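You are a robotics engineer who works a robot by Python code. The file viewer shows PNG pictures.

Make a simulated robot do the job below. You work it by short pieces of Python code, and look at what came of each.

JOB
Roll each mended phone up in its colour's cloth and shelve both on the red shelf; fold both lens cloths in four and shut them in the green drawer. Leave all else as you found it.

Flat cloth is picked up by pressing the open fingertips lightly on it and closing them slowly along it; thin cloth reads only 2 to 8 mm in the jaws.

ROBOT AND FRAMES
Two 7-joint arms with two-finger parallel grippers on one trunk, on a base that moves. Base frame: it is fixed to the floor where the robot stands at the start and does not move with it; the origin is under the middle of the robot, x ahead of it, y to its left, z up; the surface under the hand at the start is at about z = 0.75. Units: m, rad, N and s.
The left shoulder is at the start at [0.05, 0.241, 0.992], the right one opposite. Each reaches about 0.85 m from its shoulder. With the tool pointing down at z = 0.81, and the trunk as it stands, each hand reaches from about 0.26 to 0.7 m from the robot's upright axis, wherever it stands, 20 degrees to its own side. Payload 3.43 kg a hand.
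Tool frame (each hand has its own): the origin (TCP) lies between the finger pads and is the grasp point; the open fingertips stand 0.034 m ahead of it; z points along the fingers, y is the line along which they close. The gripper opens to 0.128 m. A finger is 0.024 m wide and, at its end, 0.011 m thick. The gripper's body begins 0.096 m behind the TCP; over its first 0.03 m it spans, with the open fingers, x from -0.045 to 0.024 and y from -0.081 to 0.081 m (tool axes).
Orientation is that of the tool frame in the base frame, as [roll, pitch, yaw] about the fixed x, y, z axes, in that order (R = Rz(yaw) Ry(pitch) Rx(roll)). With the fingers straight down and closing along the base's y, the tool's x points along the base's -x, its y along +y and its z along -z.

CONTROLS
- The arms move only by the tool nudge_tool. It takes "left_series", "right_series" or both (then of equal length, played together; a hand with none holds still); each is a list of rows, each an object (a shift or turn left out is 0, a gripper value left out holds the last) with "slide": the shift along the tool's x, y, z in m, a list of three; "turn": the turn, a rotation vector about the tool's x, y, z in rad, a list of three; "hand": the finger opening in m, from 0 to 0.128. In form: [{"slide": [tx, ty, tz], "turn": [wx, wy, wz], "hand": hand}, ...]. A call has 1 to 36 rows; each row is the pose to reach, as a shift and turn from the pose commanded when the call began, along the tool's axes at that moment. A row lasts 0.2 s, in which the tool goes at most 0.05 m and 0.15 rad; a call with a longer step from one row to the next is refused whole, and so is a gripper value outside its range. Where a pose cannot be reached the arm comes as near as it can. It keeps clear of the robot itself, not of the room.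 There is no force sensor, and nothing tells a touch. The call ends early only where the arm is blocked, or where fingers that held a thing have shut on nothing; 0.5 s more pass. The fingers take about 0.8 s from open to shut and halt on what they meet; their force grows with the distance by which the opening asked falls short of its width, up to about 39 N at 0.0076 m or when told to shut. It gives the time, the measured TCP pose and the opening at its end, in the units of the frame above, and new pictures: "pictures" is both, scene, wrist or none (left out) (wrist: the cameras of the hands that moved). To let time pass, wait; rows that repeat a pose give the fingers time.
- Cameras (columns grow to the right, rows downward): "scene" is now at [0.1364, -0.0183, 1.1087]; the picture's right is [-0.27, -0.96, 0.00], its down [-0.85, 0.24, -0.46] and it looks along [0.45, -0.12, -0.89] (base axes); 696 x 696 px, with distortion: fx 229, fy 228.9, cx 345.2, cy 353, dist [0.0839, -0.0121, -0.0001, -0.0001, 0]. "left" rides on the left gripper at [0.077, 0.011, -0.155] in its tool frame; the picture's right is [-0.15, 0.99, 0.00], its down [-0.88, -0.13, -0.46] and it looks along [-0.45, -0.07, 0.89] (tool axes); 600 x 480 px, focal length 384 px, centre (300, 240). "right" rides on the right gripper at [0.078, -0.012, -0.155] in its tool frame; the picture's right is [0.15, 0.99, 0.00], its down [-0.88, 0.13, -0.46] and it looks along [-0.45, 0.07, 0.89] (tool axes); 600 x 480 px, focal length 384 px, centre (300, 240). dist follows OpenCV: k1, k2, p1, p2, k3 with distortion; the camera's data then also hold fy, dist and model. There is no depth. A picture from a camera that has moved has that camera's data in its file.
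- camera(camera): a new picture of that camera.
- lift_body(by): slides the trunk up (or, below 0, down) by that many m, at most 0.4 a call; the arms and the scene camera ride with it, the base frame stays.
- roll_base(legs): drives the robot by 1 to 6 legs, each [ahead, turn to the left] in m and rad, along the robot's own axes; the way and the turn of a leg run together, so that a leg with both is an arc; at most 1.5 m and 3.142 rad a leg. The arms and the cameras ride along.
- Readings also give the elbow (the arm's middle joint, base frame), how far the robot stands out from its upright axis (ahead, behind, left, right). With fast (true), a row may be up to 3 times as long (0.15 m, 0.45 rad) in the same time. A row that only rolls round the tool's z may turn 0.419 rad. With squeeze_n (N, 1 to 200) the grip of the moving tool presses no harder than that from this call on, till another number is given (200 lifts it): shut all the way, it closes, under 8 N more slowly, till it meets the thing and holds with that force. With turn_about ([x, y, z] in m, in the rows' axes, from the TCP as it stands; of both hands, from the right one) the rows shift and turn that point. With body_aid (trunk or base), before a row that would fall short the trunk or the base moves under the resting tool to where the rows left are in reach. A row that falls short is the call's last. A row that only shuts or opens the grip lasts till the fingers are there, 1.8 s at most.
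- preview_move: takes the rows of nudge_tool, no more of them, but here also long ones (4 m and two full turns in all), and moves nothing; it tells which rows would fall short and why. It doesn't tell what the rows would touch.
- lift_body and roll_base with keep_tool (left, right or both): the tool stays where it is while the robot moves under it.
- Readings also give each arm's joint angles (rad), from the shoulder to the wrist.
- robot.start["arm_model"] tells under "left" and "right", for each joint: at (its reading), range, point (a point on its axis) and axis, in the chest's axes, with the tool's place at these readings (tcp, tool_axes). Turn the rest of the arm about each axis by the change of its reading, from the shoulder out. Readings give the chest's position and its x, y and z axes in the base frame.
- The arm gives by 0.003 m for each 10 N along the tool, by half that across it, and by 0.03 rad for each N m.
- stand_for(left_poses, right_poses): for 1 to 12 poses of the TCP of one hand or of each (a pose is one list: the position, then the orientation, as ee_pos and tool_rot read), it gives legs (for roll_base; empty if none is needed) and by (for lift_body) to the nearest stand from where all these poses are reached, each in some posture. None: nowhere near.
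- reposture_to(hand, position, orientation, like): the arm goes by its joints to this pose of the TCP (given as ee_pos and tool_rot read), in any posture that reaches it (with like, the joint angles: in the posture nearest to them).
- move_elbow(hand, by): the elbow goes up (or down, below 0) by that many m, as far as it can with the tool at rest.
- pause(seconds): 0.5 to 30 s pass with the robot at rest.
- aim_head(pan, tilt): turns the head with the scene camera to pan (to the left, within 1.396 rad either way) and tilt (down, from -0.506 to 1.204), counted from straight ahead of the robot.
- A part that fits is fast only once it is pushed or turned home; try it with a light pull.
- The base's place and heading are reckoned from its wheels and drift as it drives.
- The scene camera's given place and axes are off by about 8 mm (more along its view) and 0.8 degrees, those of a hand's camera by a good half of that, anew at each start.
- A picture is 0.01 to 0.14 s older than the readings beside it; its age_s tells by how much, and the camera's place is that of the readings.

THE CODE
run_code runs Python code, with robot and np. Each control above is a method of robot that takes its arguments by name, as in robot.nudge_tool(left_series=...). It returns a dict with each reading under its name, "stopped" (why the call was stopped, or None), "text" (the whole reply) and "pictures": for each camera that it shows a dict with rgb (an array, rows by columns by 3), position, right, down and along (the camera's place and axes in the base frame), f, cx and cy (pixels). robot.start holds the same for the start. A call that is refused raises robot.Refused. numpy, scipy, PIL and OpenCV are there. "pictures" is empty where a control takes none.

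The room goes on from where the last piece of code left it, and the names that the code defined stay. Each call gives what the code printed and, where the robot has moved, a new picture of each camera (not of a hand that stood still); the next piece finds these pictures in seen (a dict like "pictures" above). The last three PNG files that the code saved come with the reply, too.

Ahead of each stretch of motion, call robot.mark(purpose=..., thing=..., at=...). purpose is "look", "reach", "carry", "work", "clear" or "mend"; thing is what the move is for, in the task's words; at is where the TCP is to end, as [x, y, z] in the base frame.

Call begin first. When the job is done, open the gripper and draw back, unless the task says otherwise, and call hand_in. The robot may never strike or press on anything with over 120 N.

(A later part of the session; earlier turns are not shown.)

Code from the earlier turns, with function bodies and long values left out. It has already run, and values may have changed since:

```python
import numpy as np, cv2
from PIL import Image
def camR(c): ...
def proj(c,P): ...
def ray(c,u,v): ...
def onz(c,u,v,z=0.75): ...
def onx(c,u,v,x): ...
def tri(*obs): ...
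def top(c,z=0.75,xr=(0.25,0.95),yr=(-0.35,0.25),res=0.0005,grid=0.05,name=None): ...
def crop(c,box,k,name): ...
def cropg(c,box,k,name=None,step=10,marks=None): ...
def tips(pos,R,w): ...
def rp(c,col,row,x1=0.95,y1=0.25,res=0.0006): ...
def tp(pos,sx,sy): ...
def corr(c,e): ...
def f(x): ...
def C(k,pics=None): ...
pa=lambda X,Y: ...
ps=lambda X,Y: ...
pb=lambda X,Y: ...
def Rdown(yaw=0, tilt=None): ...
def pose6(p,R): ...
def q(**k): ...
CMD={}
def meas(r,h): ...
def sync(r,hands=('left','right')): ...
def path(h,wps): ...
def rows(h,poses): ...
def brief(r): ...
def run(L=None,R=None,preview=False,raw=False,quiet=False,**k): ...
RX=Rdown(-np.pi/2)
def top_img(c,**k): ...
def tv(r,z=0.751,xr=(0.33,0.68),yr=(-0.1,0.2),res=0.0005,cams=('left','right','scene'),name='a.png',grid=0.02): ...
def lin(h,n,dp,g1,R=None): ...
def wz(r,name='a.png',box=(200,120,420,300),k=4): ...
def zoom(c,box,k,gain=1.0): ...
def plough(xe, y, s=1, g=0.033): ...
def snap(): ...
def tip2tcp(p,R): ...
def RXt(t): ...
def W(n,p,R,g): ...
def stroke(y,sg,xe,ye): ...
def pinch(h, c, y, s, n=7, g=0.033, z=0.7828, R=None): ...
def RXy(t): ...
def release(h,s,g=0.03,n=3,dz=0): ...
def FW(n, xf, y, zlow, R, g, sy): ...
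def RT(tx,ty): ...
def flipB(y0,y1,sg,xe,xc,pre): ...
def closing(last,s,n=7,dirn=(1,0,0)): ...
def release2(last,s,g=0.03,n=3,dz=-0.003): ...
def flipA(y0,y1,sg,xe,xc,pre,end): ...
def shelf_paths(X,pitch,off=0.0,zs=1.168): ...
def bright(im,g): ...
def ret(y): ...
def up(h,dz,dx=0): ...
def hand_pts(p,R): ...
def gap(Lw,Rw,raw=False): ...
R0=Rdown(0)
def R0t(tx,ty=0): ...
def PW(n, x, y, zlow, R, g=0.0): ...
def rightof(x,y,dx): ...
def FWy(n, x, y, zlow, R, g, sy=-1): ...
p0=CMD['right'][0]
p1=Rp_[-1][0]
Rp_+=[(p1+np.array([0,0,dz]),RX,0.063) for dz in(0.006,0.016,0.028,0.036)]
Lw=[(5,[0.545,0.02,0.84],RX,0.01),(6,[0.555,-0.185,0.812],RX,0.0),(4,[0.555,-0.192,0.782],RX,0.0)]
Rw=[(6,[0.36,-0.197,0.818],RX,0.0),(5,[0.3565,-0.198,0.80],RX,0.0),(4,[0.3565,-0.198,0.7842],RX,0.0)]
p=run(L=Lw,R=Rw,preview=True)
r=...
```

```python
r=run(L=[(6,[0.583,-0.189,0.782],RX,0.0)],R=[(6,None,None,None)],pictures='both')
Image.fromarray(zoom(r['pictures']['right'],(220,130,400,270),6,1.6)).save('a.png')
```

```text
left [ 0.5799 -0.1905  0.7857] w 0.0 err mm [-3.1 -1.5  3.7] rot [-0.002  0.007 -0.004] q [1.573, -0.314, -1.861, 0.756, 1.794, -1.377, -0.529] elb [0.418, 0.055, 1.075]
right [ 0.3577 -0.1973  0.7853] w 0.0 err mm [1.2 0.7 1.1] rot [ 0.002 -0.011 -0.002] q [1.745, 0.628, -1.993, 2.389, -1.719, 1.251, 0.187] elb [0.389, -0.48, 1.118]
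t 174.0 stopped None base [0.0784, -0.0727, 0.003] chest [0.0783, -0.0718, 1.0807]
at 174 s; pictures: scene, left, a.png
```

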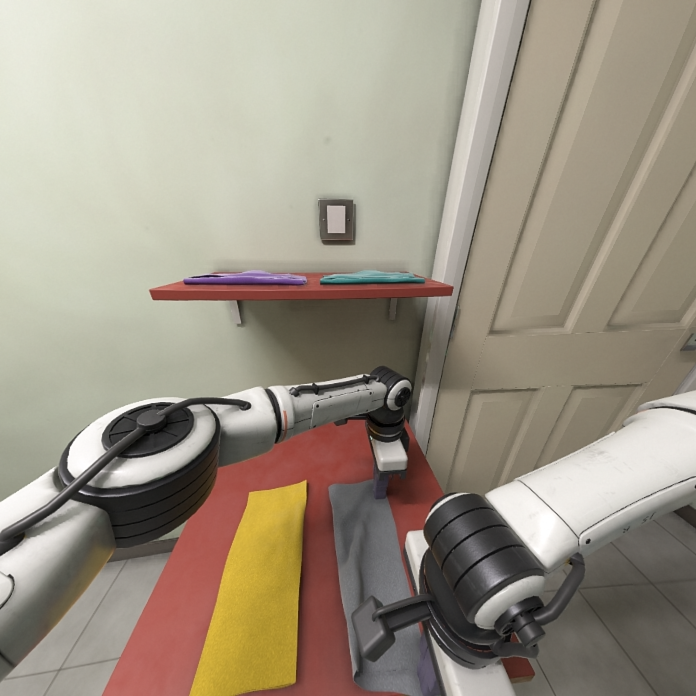

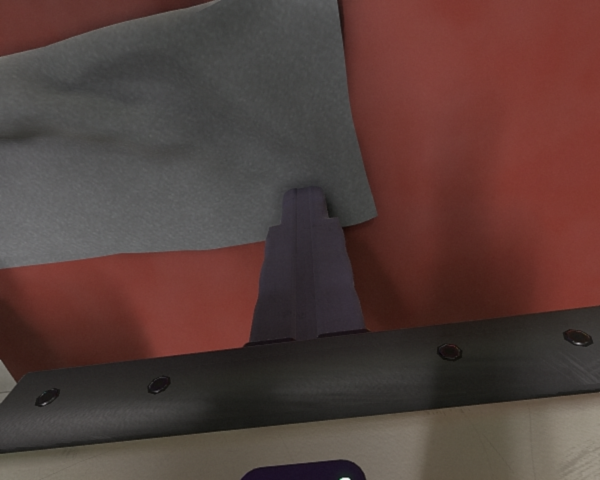

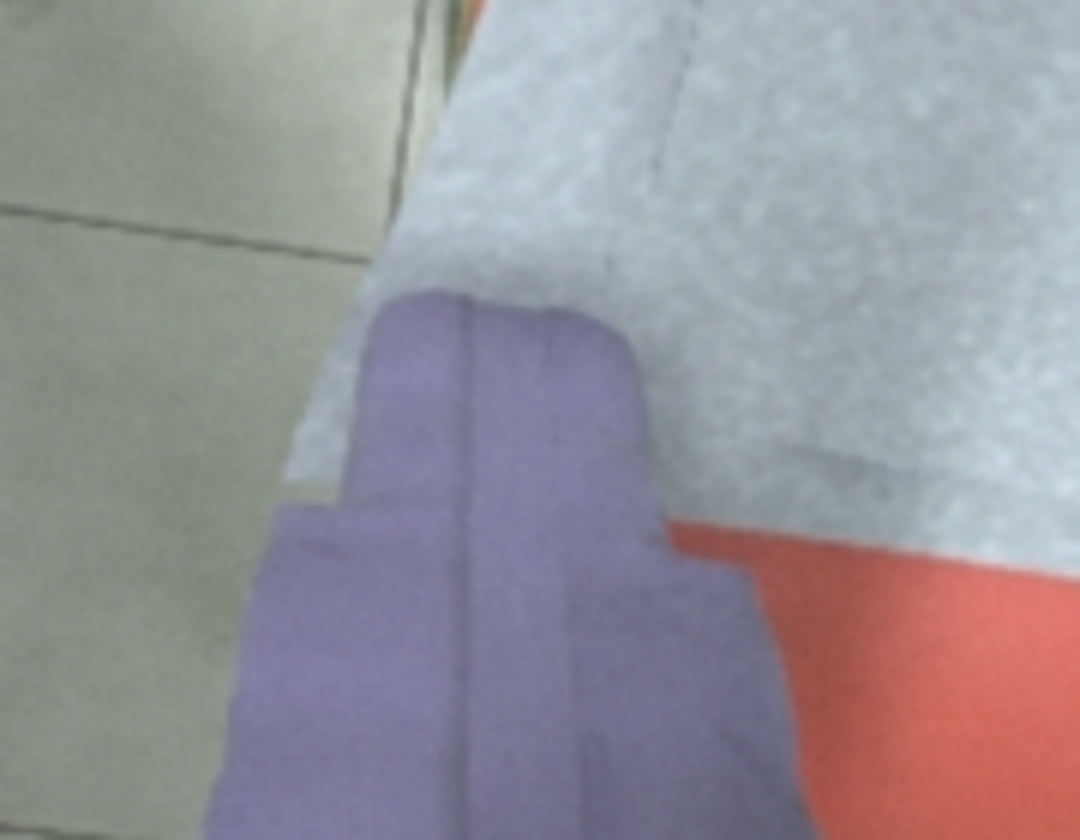

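```python
r=run(L=[(2,[0.581,-0.189,0.789],RX,0.0),(3,[0.578,-0.189,0.812],RX,0.0)],R=[(5,[0.365,-0.25,0.83],RX,0.0)] if False else [(2,[0.3565,-0.198,0.80],RX,0.0),(3,[0.36,-0.235,0.825],RX,0.0)],pictures='both')
tv(r,z=0.752,xr=(0.32,0.66),yr=(-0.26,-0.02),res=0.0004,name='b.png',grid=0.02)
```

```text
left [ 0.5783 -0.1886  0.8116] w 0.0 err mm [ 0.3  0.4 -0.4] rot [ 0.003 -0.    -0.002] q [1.641, -0.29, -1.855, 0.82, 1.829, -1.4, -0.496] elb [0.421, 0.062, 1.094]
right [ 0.3603 -0.2348  0.8239] w 0.0 err mm [ 0.3  0.2 -1.1] rot [ 0.002 -0.002  0.002] q [1.871, 0.81, -1.963, 2.452, -1.574, 1.302, 0.031] elb [0.349, -0.525, 1.139]
t 175.5 stopped None base [0.0785, -0.0727, 0.003] chest [0.0796, -0.0719, 1.0795]
at 175 s; pictures: scene, right, left, b.png
```

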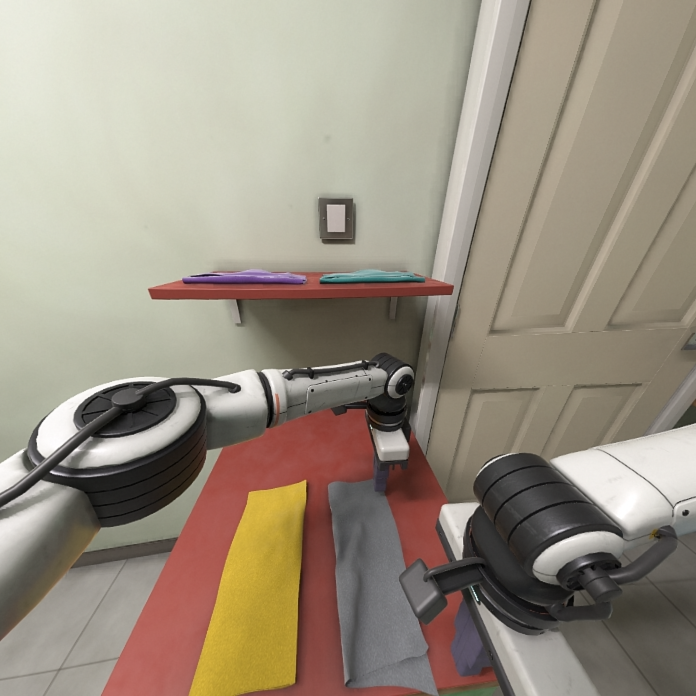

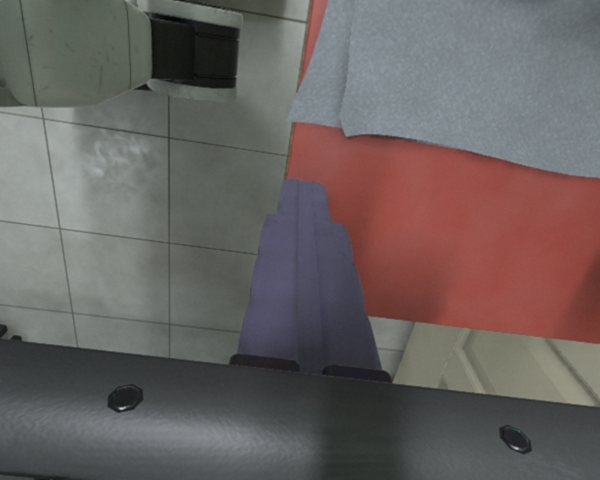

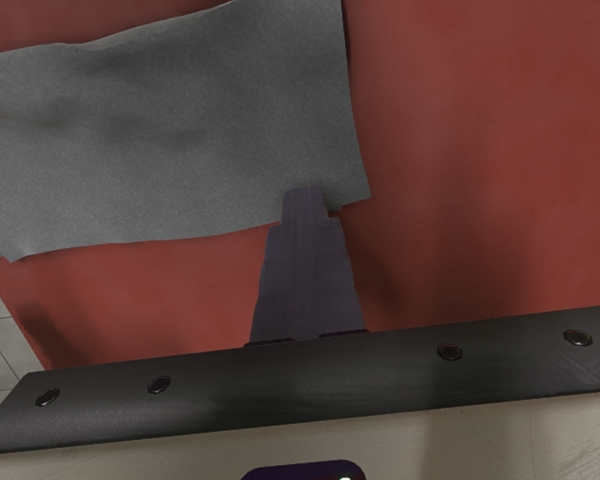

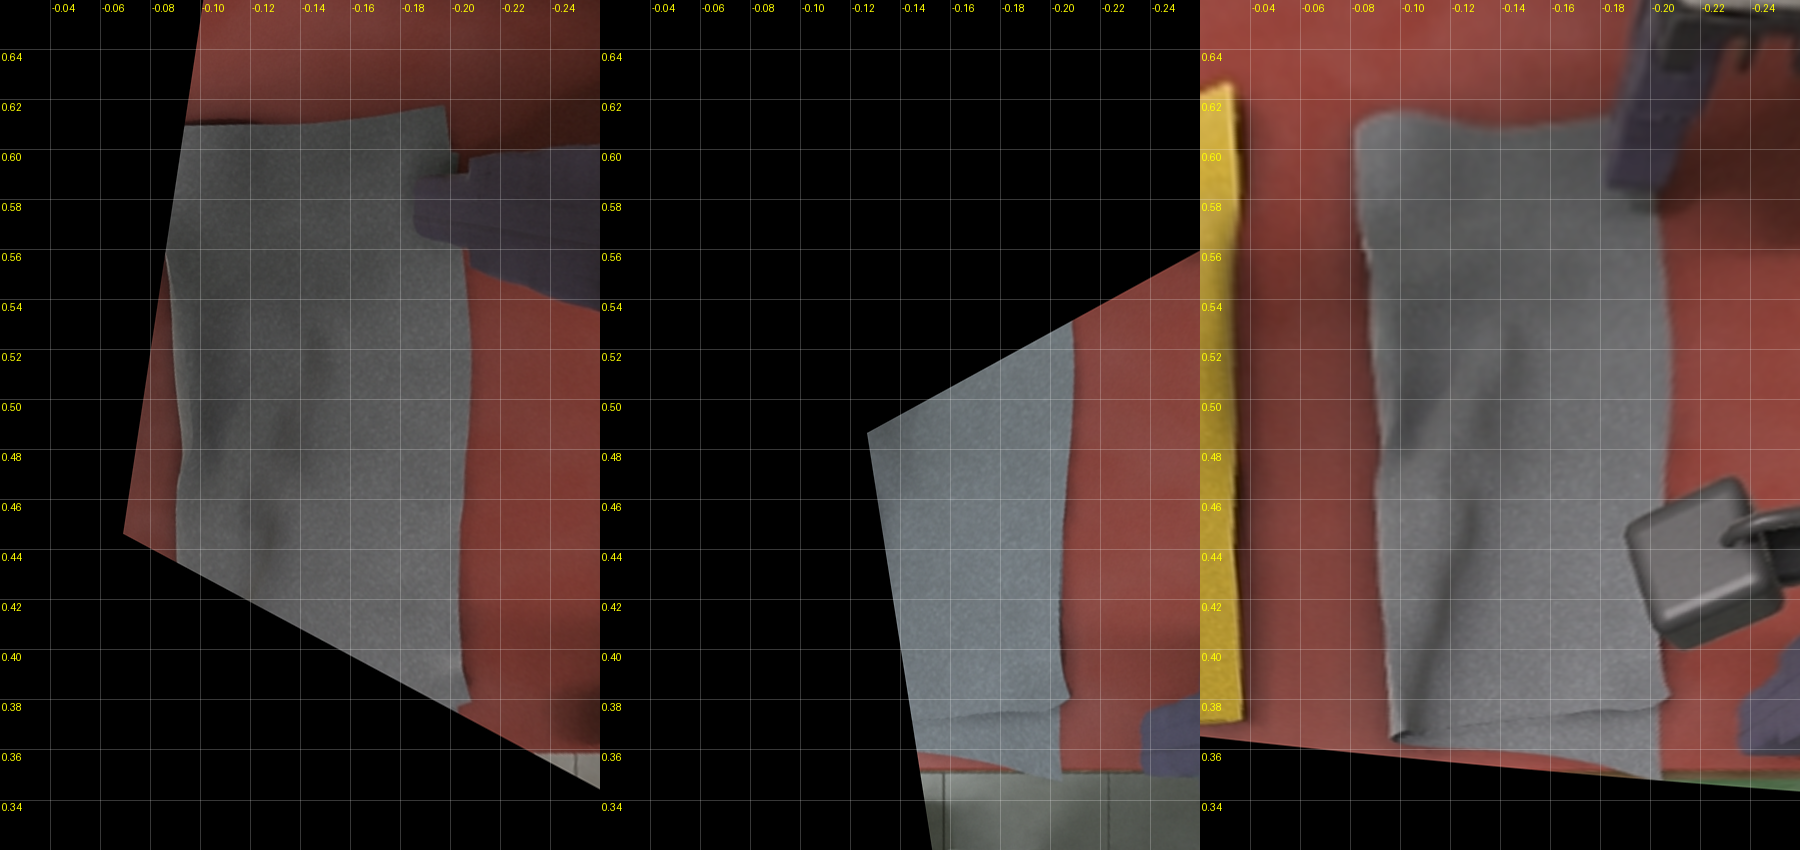

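```python
robot.mark(purpose="mend",thing="realign the halves of the grey lens cloth",at=[0.596,-0.093,0.81])
Lw=[(5,[0.60,-0.13,0.82],Rdown(-0.9),0.02),(7,[0.596,-0.093,0.81],R0,0.029)]
Rw=[(5,[0.372,-0.2,0.825],Rdown(-0.9),0.02),(7,[0.38,-0.106,0.81],R0,0.029)]
print(gap(Lw,Rw)); p=run(L=Lw,R=Rw,preview=True)
if 'every row is in reach' in p['text'] and gap(Lw,Rw).min()>0.018:
    r=run(L=Lw,R=Rw,pictures='both')
    tv(r,z=0.754,xr=(0.33,0.65),yr=(-0.23,-0.03),res=0.00035,name='b.png',grid=0.01)
    wz(r,box=(200,110,420,270),k=4)
```

```text
[0.066 0.072 0.074 0.072 0.063 0.064 0.076 0.055 0.046 0.058 0.067 0.068]
left 12 max step 0.0158 0.134
right 12 max step 0.0171 0.134
every row is in reach
left [ 0.596  -0.0926  0.8087] w 0.0281 err mm [ 0.   0.4 -1.3] rot [0.    0.    0.006] q [1.737, -0.003, -1.976, 1.133, 1.906, -1.285, 1.059] elb [0.436, 0.15, 1.123]
right [ 0.3807 -0.1057  0.8096] w 0.0281 err mm [ 0.7  0.3 -0.4] rot [ 0.002  0.004 -0.002] q [1.765, 0.314, -1.864, 2.142, -1.534, 1.274, -1.346] elb [0.426, -0.391, 1.132]
t 178.5 stopped None base [0.0785, -0.0727, 0.003] chest [0.0795, -0.072, 1.0795]
at 178 s; pictures: scene, right, left, b.png, a.png
```

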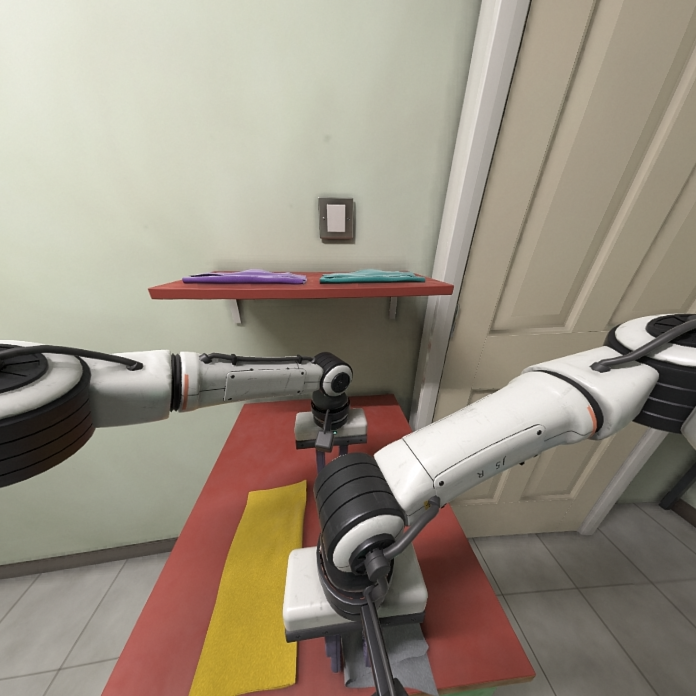

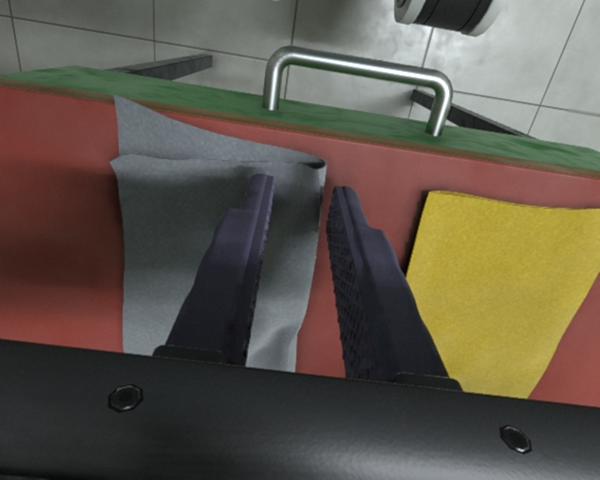

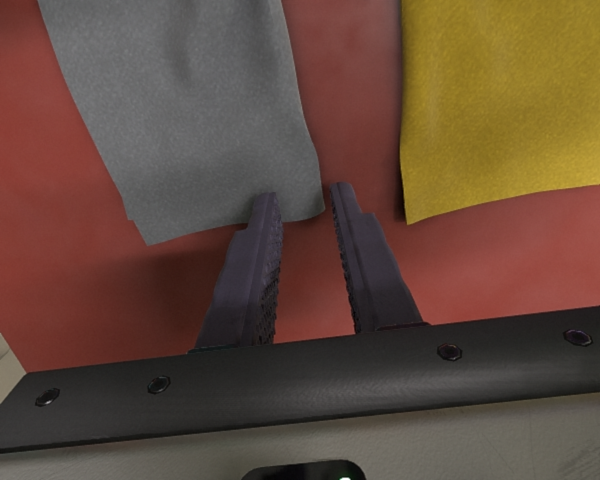

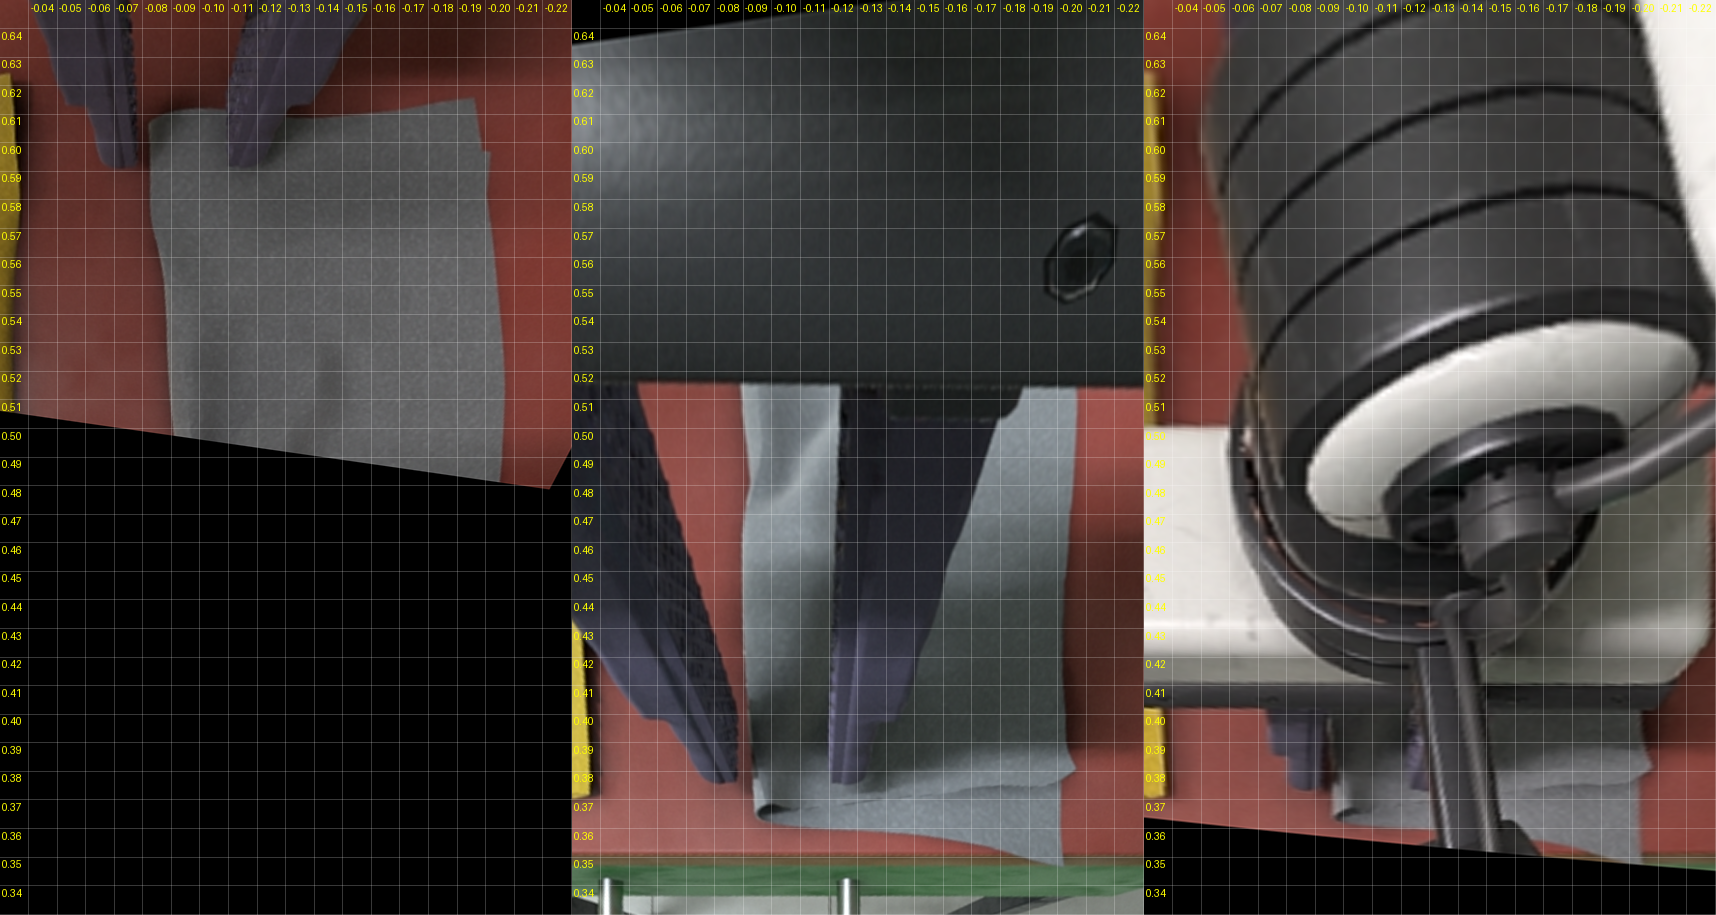

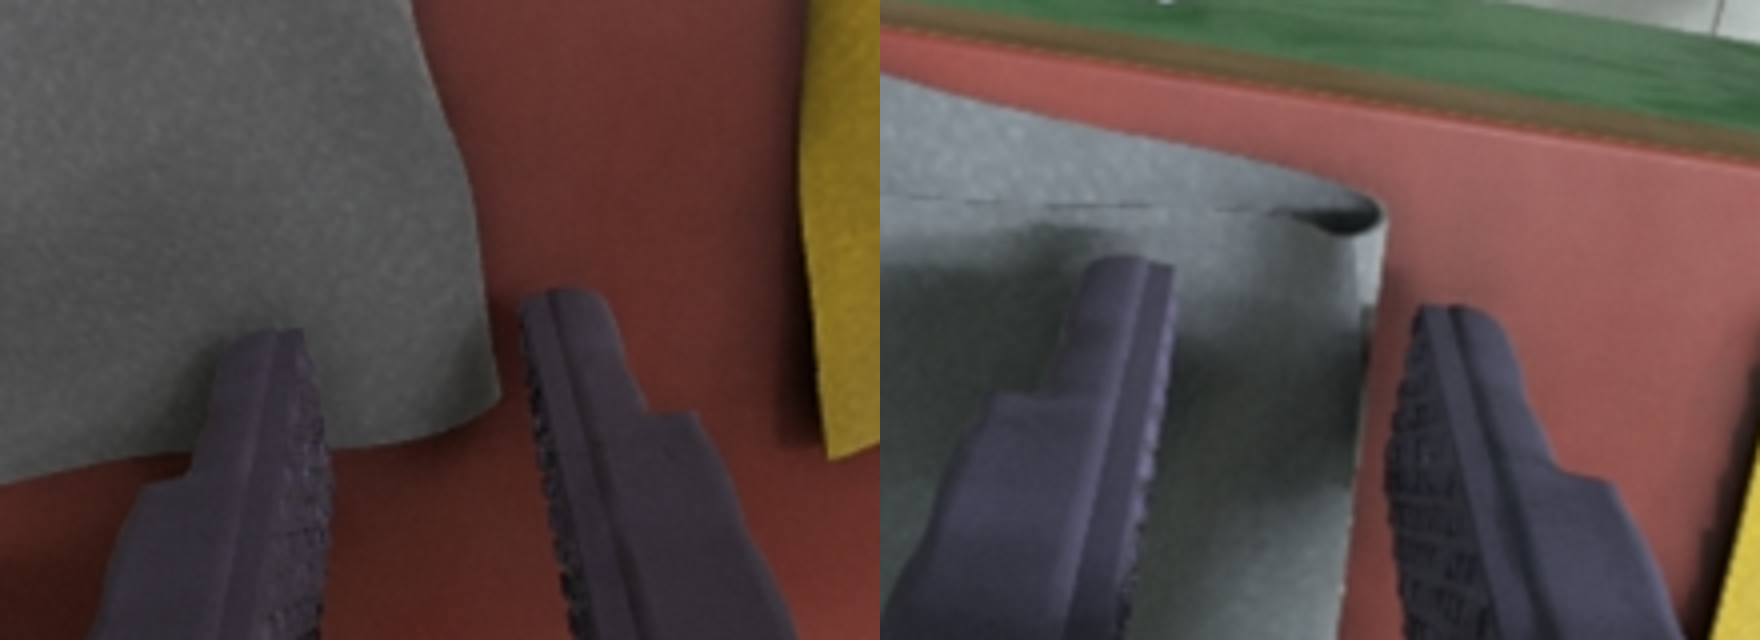

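```python
import inspect
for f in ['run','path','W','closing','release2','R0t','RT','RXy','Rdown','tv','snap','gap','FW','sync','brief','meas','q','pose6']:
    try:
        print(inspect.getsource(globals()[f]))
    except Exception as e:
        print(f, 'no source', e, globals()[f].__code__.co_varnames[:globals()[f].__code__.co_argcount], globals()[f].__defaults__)
print(CMD)
s=snap()
print(type(s), s.keys() if hasattr(s,'keys') else None)
```

```text
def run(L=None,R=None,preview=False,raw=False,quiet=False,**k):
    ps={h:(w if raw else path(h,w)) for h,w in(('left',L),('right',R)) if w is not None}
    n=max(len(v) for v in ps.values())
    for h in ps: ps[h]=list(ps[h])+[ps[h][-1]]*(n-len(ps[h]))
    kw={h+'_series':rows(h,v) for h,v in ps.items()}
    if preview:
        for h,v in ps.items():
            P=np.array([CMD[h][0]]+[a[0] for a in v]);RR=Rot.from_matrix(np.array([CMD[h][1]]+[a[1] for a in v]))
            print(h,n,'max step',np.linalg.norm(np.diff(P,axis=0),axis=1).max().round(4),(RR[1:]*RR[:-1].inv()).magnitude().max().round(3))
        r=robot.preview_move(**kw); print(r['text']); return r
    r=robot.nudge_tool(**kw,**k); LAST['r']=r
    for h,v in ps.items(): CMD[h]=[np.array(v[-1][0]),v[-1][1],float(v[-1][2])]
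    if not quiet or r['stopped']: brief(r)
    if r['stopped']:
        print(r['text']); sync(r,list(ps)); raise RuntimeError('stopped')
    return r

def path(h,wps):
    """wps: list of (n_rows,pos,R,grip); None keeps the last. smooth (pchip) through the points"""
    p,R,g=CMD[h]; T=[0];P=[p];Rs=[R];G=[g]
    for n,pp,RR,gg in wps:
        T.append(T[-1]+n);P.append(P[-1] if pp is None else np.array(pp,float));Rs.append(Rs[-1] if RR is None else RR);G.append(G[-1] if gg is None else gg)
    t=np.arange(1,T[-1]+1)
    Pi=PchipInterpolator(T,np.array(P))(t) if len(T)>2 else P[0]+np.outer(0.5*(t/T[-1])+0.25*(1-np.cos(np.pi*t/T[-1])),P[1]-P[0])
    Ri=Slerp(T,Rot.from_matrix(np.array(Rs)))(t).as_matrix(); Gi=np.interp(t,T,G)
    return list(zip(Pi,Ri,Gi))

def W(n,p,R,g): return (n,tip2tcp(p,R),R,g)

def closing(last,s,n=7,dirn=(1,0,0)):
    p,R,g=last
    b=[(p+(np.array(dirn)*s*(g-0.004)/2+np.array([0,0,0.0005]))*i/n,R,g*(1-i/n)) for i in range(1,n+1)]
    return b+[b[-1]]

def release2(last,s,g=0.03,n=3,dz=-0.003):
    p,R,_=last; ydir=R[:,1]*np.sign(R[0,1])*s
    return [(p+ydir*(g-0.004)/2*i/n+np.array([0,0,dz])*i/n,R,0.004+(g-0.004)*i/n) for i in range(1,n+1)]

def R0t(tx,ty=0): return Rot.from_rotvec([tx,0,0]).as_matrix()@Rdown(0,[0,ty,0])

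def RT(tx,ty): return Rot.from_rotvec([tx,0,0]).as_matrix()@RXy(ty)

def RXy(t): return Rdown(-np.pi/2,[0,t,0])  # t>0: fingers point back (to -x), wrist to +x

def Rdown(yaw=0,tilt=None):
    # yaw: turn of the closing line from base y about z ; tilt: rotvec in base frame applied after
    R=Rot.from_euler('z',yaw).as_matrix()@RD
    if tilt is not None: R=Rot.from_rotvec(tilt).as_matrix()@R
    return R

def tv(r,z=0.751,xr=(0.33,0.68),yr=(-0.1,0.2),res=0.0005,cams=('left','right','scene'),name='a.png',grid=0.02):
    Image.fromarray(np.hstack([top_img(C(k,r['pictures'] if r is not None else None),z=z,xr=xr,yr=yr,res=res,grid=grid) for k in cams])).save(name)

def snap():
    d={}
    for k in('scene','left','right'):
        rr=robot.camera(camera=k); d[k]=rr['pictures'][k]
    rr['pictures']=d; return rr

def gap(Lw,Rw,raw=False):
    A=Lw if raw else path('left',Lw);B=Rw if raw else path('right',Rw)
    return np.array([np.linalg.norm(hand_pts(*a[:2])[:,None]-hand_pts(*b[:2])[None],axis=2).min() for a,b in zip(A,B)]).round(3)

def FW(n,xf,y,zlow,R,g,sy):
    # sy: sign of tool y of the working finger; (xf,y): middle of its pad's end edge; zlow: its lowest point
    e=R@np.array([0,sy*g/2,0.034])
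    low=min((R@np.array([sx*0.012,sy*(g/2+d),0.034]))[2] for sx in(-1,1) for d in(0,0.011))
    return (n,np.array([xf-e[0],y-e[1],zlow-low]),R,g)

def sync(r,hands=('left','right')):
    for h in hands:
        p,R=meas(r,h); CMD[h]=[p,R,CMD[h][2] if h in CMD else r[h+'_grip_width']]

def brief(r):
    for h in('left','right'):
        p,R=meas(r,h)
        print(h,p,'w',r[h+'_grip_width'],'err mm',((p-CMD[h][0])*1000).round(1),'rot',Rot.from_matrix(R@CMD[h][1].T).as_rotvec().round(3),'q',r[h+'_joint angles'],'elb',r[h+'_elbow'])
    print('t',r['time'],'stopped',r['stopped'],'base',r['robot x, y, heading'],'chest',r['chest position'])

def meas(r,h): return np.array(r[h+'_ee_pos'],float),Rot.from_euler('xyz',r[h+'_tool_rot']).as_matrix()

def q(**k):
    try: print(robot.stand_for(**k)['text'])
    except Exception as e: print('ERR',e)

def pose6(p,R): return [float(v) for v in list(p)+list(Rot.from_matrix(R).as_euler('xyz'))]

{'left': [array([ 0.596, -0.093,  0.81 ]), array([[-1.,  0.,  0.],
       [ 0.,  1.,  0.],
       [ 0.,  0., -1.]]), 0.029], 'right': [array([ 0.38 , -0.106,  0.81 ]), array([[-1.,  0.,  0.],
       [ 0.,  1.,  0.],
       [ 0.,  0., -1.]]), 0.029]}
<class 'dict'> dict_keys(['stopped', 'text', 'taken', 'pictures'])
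at 178 s; pictures: none, as the robot has not moved
```

```python
s=snap()
tv(s,z=0.752,xr=(0.32,0.68),yr=(-0.26,0.12),res=0.0007,name='a.png')
Image.fromarray(np.hstack([s['pictures']['left']['rgb'],s['pictures']['right']['rgb']])).save('b.png')
Image.fromarray(s['pictures']['scene']['rgb']).resize((1044,1044)).save('c.png')
```

```text
at 178 s; pictures: a.png, b.png, c.png
```

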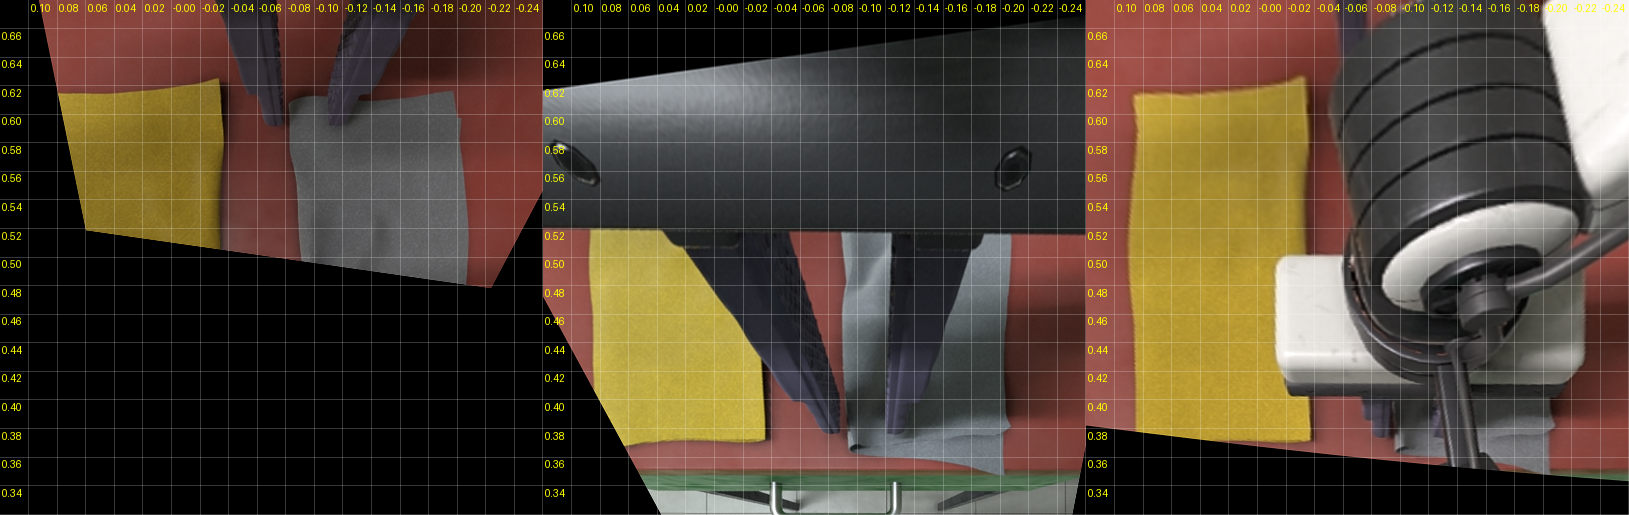

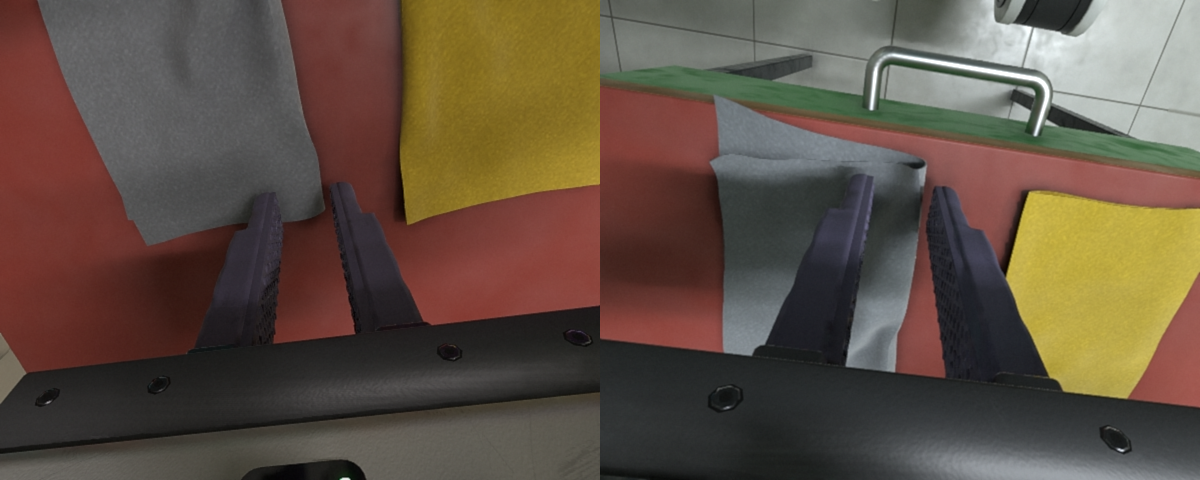

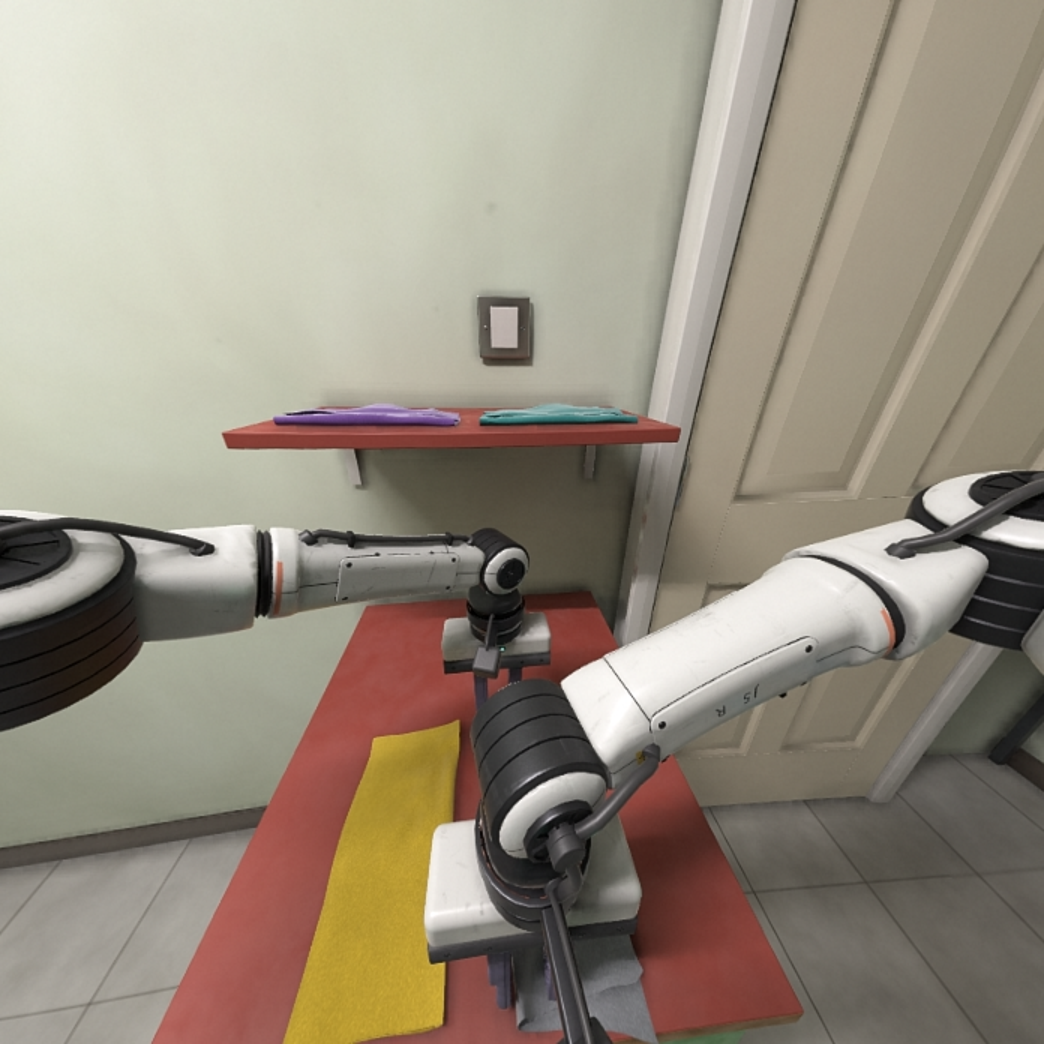

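```python
robot.mark(purpose="mend",thing="grey lens cloth: pinch both ends of the fold to realign its layers",at=[0.596,-0.105,0.783])
La=path('left',[(3,[0.596,-0.093,0.790],R0,0.029),(2,[0.596,-0.093,0.7832],R0,0.029)])
Ra=path('right',[(3,[0.384,-0.106,0.790],R0,0.029),(2,[0.384,-0.106,0.7832],R0,0.029)])
La+=closing(La[-1],-1,dirn=(0,1,0)); Ra+=closing(Ra[-1],-1,dirn=(0,1,0))
print(La[-1][0],Ra[-1][0])
r=run(L=La,R=Ra,raw=True,pictures='both')
```

```text
[ 0.596  -0.1055  0.7837] [ 0.384  -0.1185  0.7837]
left [ 0.5967 -0.1043  0.7857] w 0.0023 err mm [0.7 1.2 2. ] rot [ 0.004 -0.003 -0.   ] q [1.693, -0.056, -2.004, 1.072, 1.899, -1.255, 1.049] elb [0.437, 0.134, 1.109]
right [ 0.3844 -0.1171  0.7855] w 0.0039 err mm [0.4 1.4 1.8] rot [0.007 0.    0.002] q [1.721, 0.347, -1.918, 2.149, -1.613, 1.239, -1.36] elb [0.425, -0.401, 1.117]
t 181.3 stopped None base [0.0785, -0.0727, 0.003] chest [0.0787, -0.0717, 1.0794]
at 181 s; pictures: scene, right, left
```

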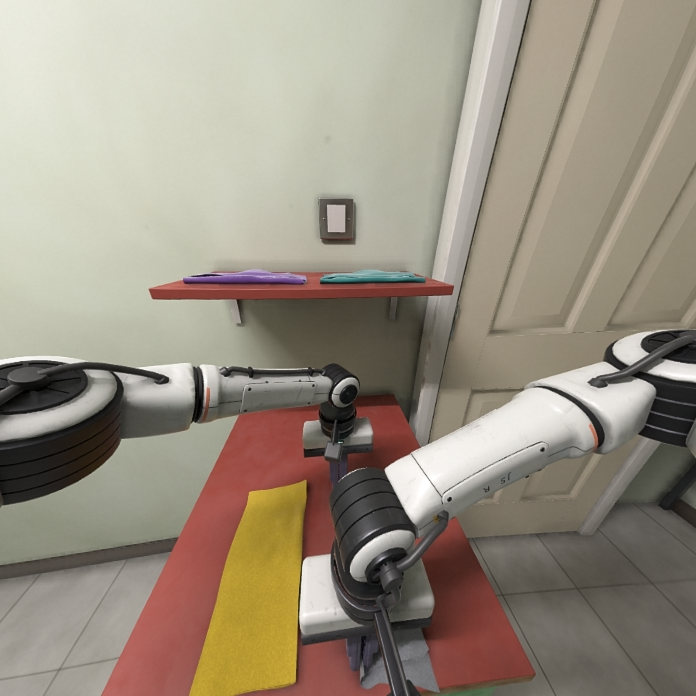

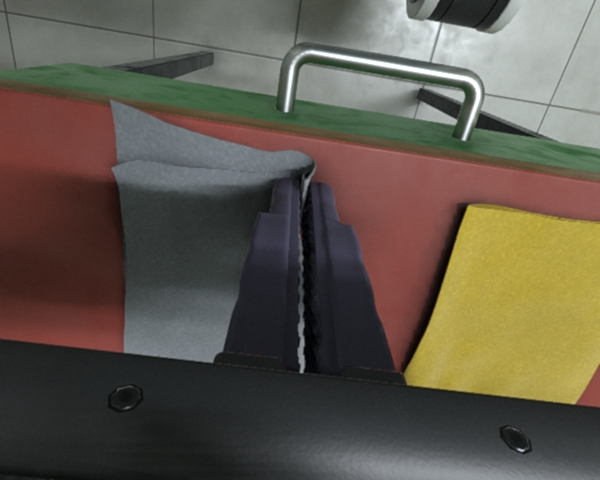

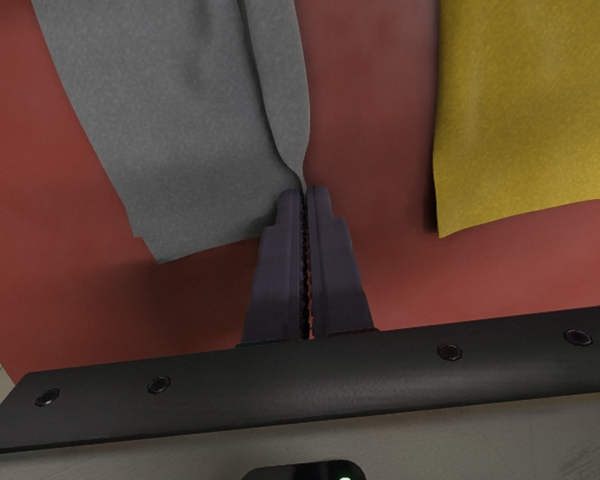

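```python
xf,xn=0.606,0.393
Lw=[W(3,[0.599,-0.122,0.79],R0t(-0.04,-0.04),0),W(3,[0.603,-0.17,0.845],R0t(-0.1,-0.09),0),W(3,[xf,-0.215,0.874],R0t(-0.15,-0.12),0)]
Rw=[W(3,[0.3865,-0.131,0.79],R0t(-0.04,0),0),W(3,[0.390,-0.174,0.845],R0t(-0.1,0),0),W(3,[xn,-0.215,0.874],R0t(-0.15,0),0)]
print(gap(Lw,Rw))
lay=[(-0.2,0.848,-0.2),(-0.163,0.815,-0.26),(-0.123,0.782,-0.31),(-0.093,0.761,-0.35)]
Lw2=[W(2,[xf,y,z],R0t(t,-0.1*(z-0.761)/0.087),0) for y,z,t in lay]
Rw2=[W(2,[xn,y,z],R0t(t),0) for y,z,t in lay]
print(gap(Lw+Lw2,Rw+Rw2))
run(L=Lw+Lw2,R=Rw+Rw2,preview=True);
```

```text
[0.062 0.059 0.057 0.054 0.052 0.05  0.047 0.045 0.042]
[0.062 0.059 0.057 0.054 0.052 0.05  0.047 0.044 0.042 0.045 0.047 0.052 0.056 0.059 0.063 0.065 0.067]
left 17 max step 0.0277 0.035
right 17 max step 0.0277 0.03
every row is in reach
at 181 s; pictures: scene
```

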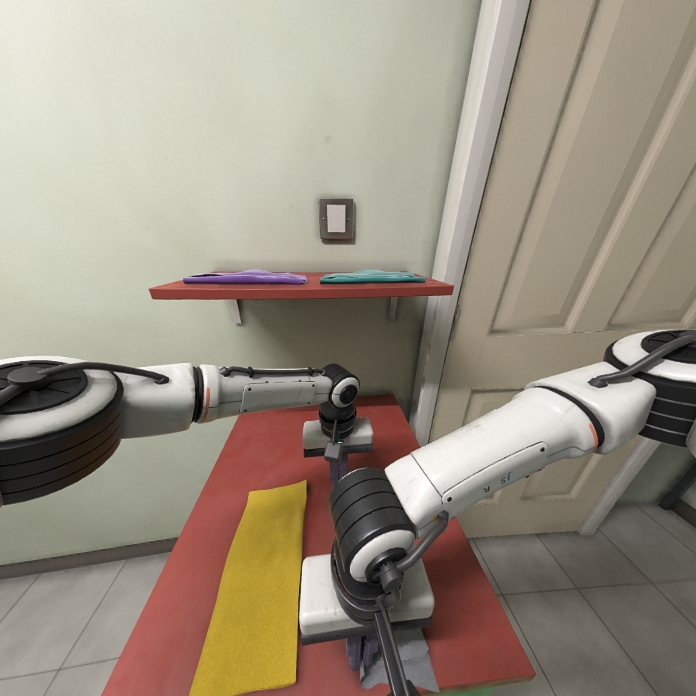

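```python
print(CMD['left'][0],CMD['right'][0])
assert abs(CMD['left'][0][2]-0.7837)<1e-3
robot.mark(purpose="mend",thing="grey lens cloth: hang it from its fold so the layers line up",at=[float(v) for v in Lw[-1][1]])
r=run(L=Lw,R=Rw,pictures='both')
```

```text
[ 0.596  -0.1055  0.7837] [ 0.384  -0.1185  0.7837]
left [ 0.602  -0.2102  0.9065] w 0.0023 err mm [ 0.1 -0.2 -0.9] rot [ 0.001 -0.    -0.002] q [1.838, -0.225, -1.827, 0.913, 1.932, -1.302, 1.1] elb [0.418, 0.081, 1.155]
right [ 0.3936 -0.2099  0.9066] w 0.0021 err mm [ 0.6  0.  -1. ] rot [-0.002  0.002  0.004] q [1.986, 0.597, -1.768, 2.231, -1.271, 1.55, -1.571] elb [0.376, -0.471, 1.185]
t 183.7 stopped None base [0.0785, -0.0727, 0.003] chest [0.0794, -0.0719, 1.081]
at 184 s; pictures: scene, right, left
```

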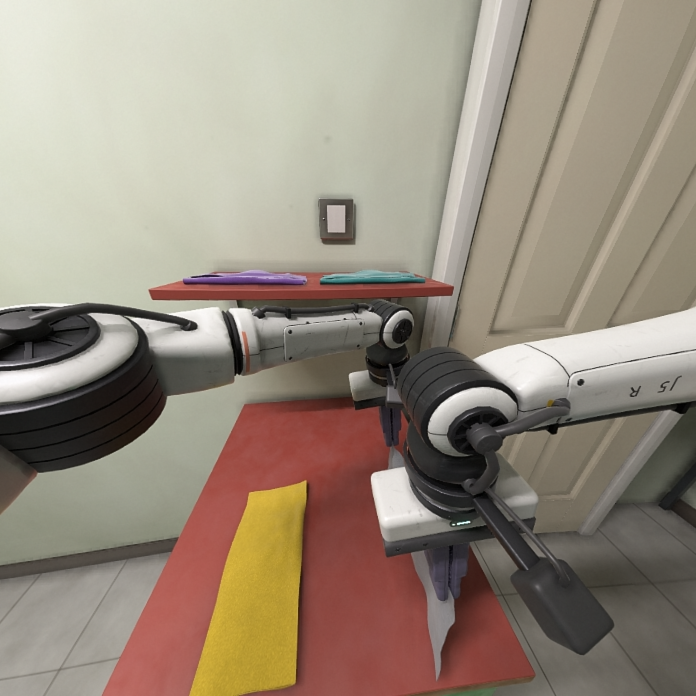

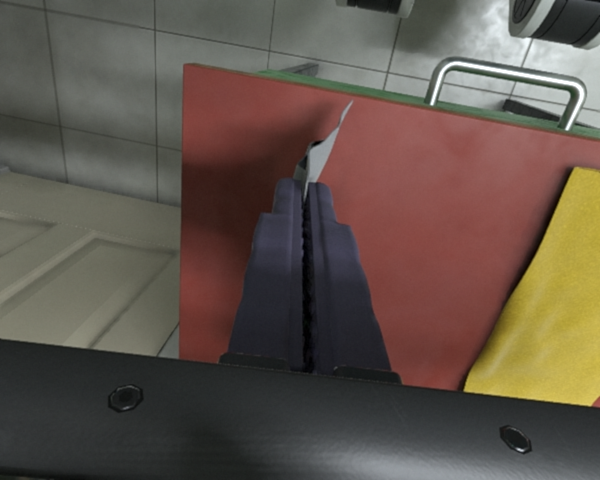

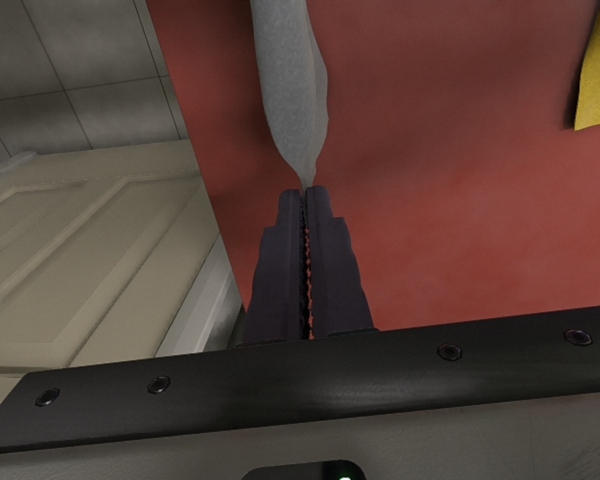

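```python
def crop(c,box,k,gain=1.0):
    I=Image.fromarray(np.clip(c['rgb'].astype(float)*gain,0,255).astype('uint8')).crop(box); return I.resize((I.width*k,I.height*k),Image.BICUBIC)
P=r['pictures']
crop(P['scene'],(380,540,500,696),6,1.3).save('a.png')
crop(P['right'],(260,80,380,220),6,1.3).save('b.png')
crop(P['scene'],(360,410,440,500),8,1.6).save('c.png')
print(tri((C('scene',P),437,680),(C('right',P),352,100)))
```

```text
(array([ 0.3521, -0.2006,  0.7827]), [0.0001, 0.0001])
at 184 s; pictures: a.png, b.png, c.png
```

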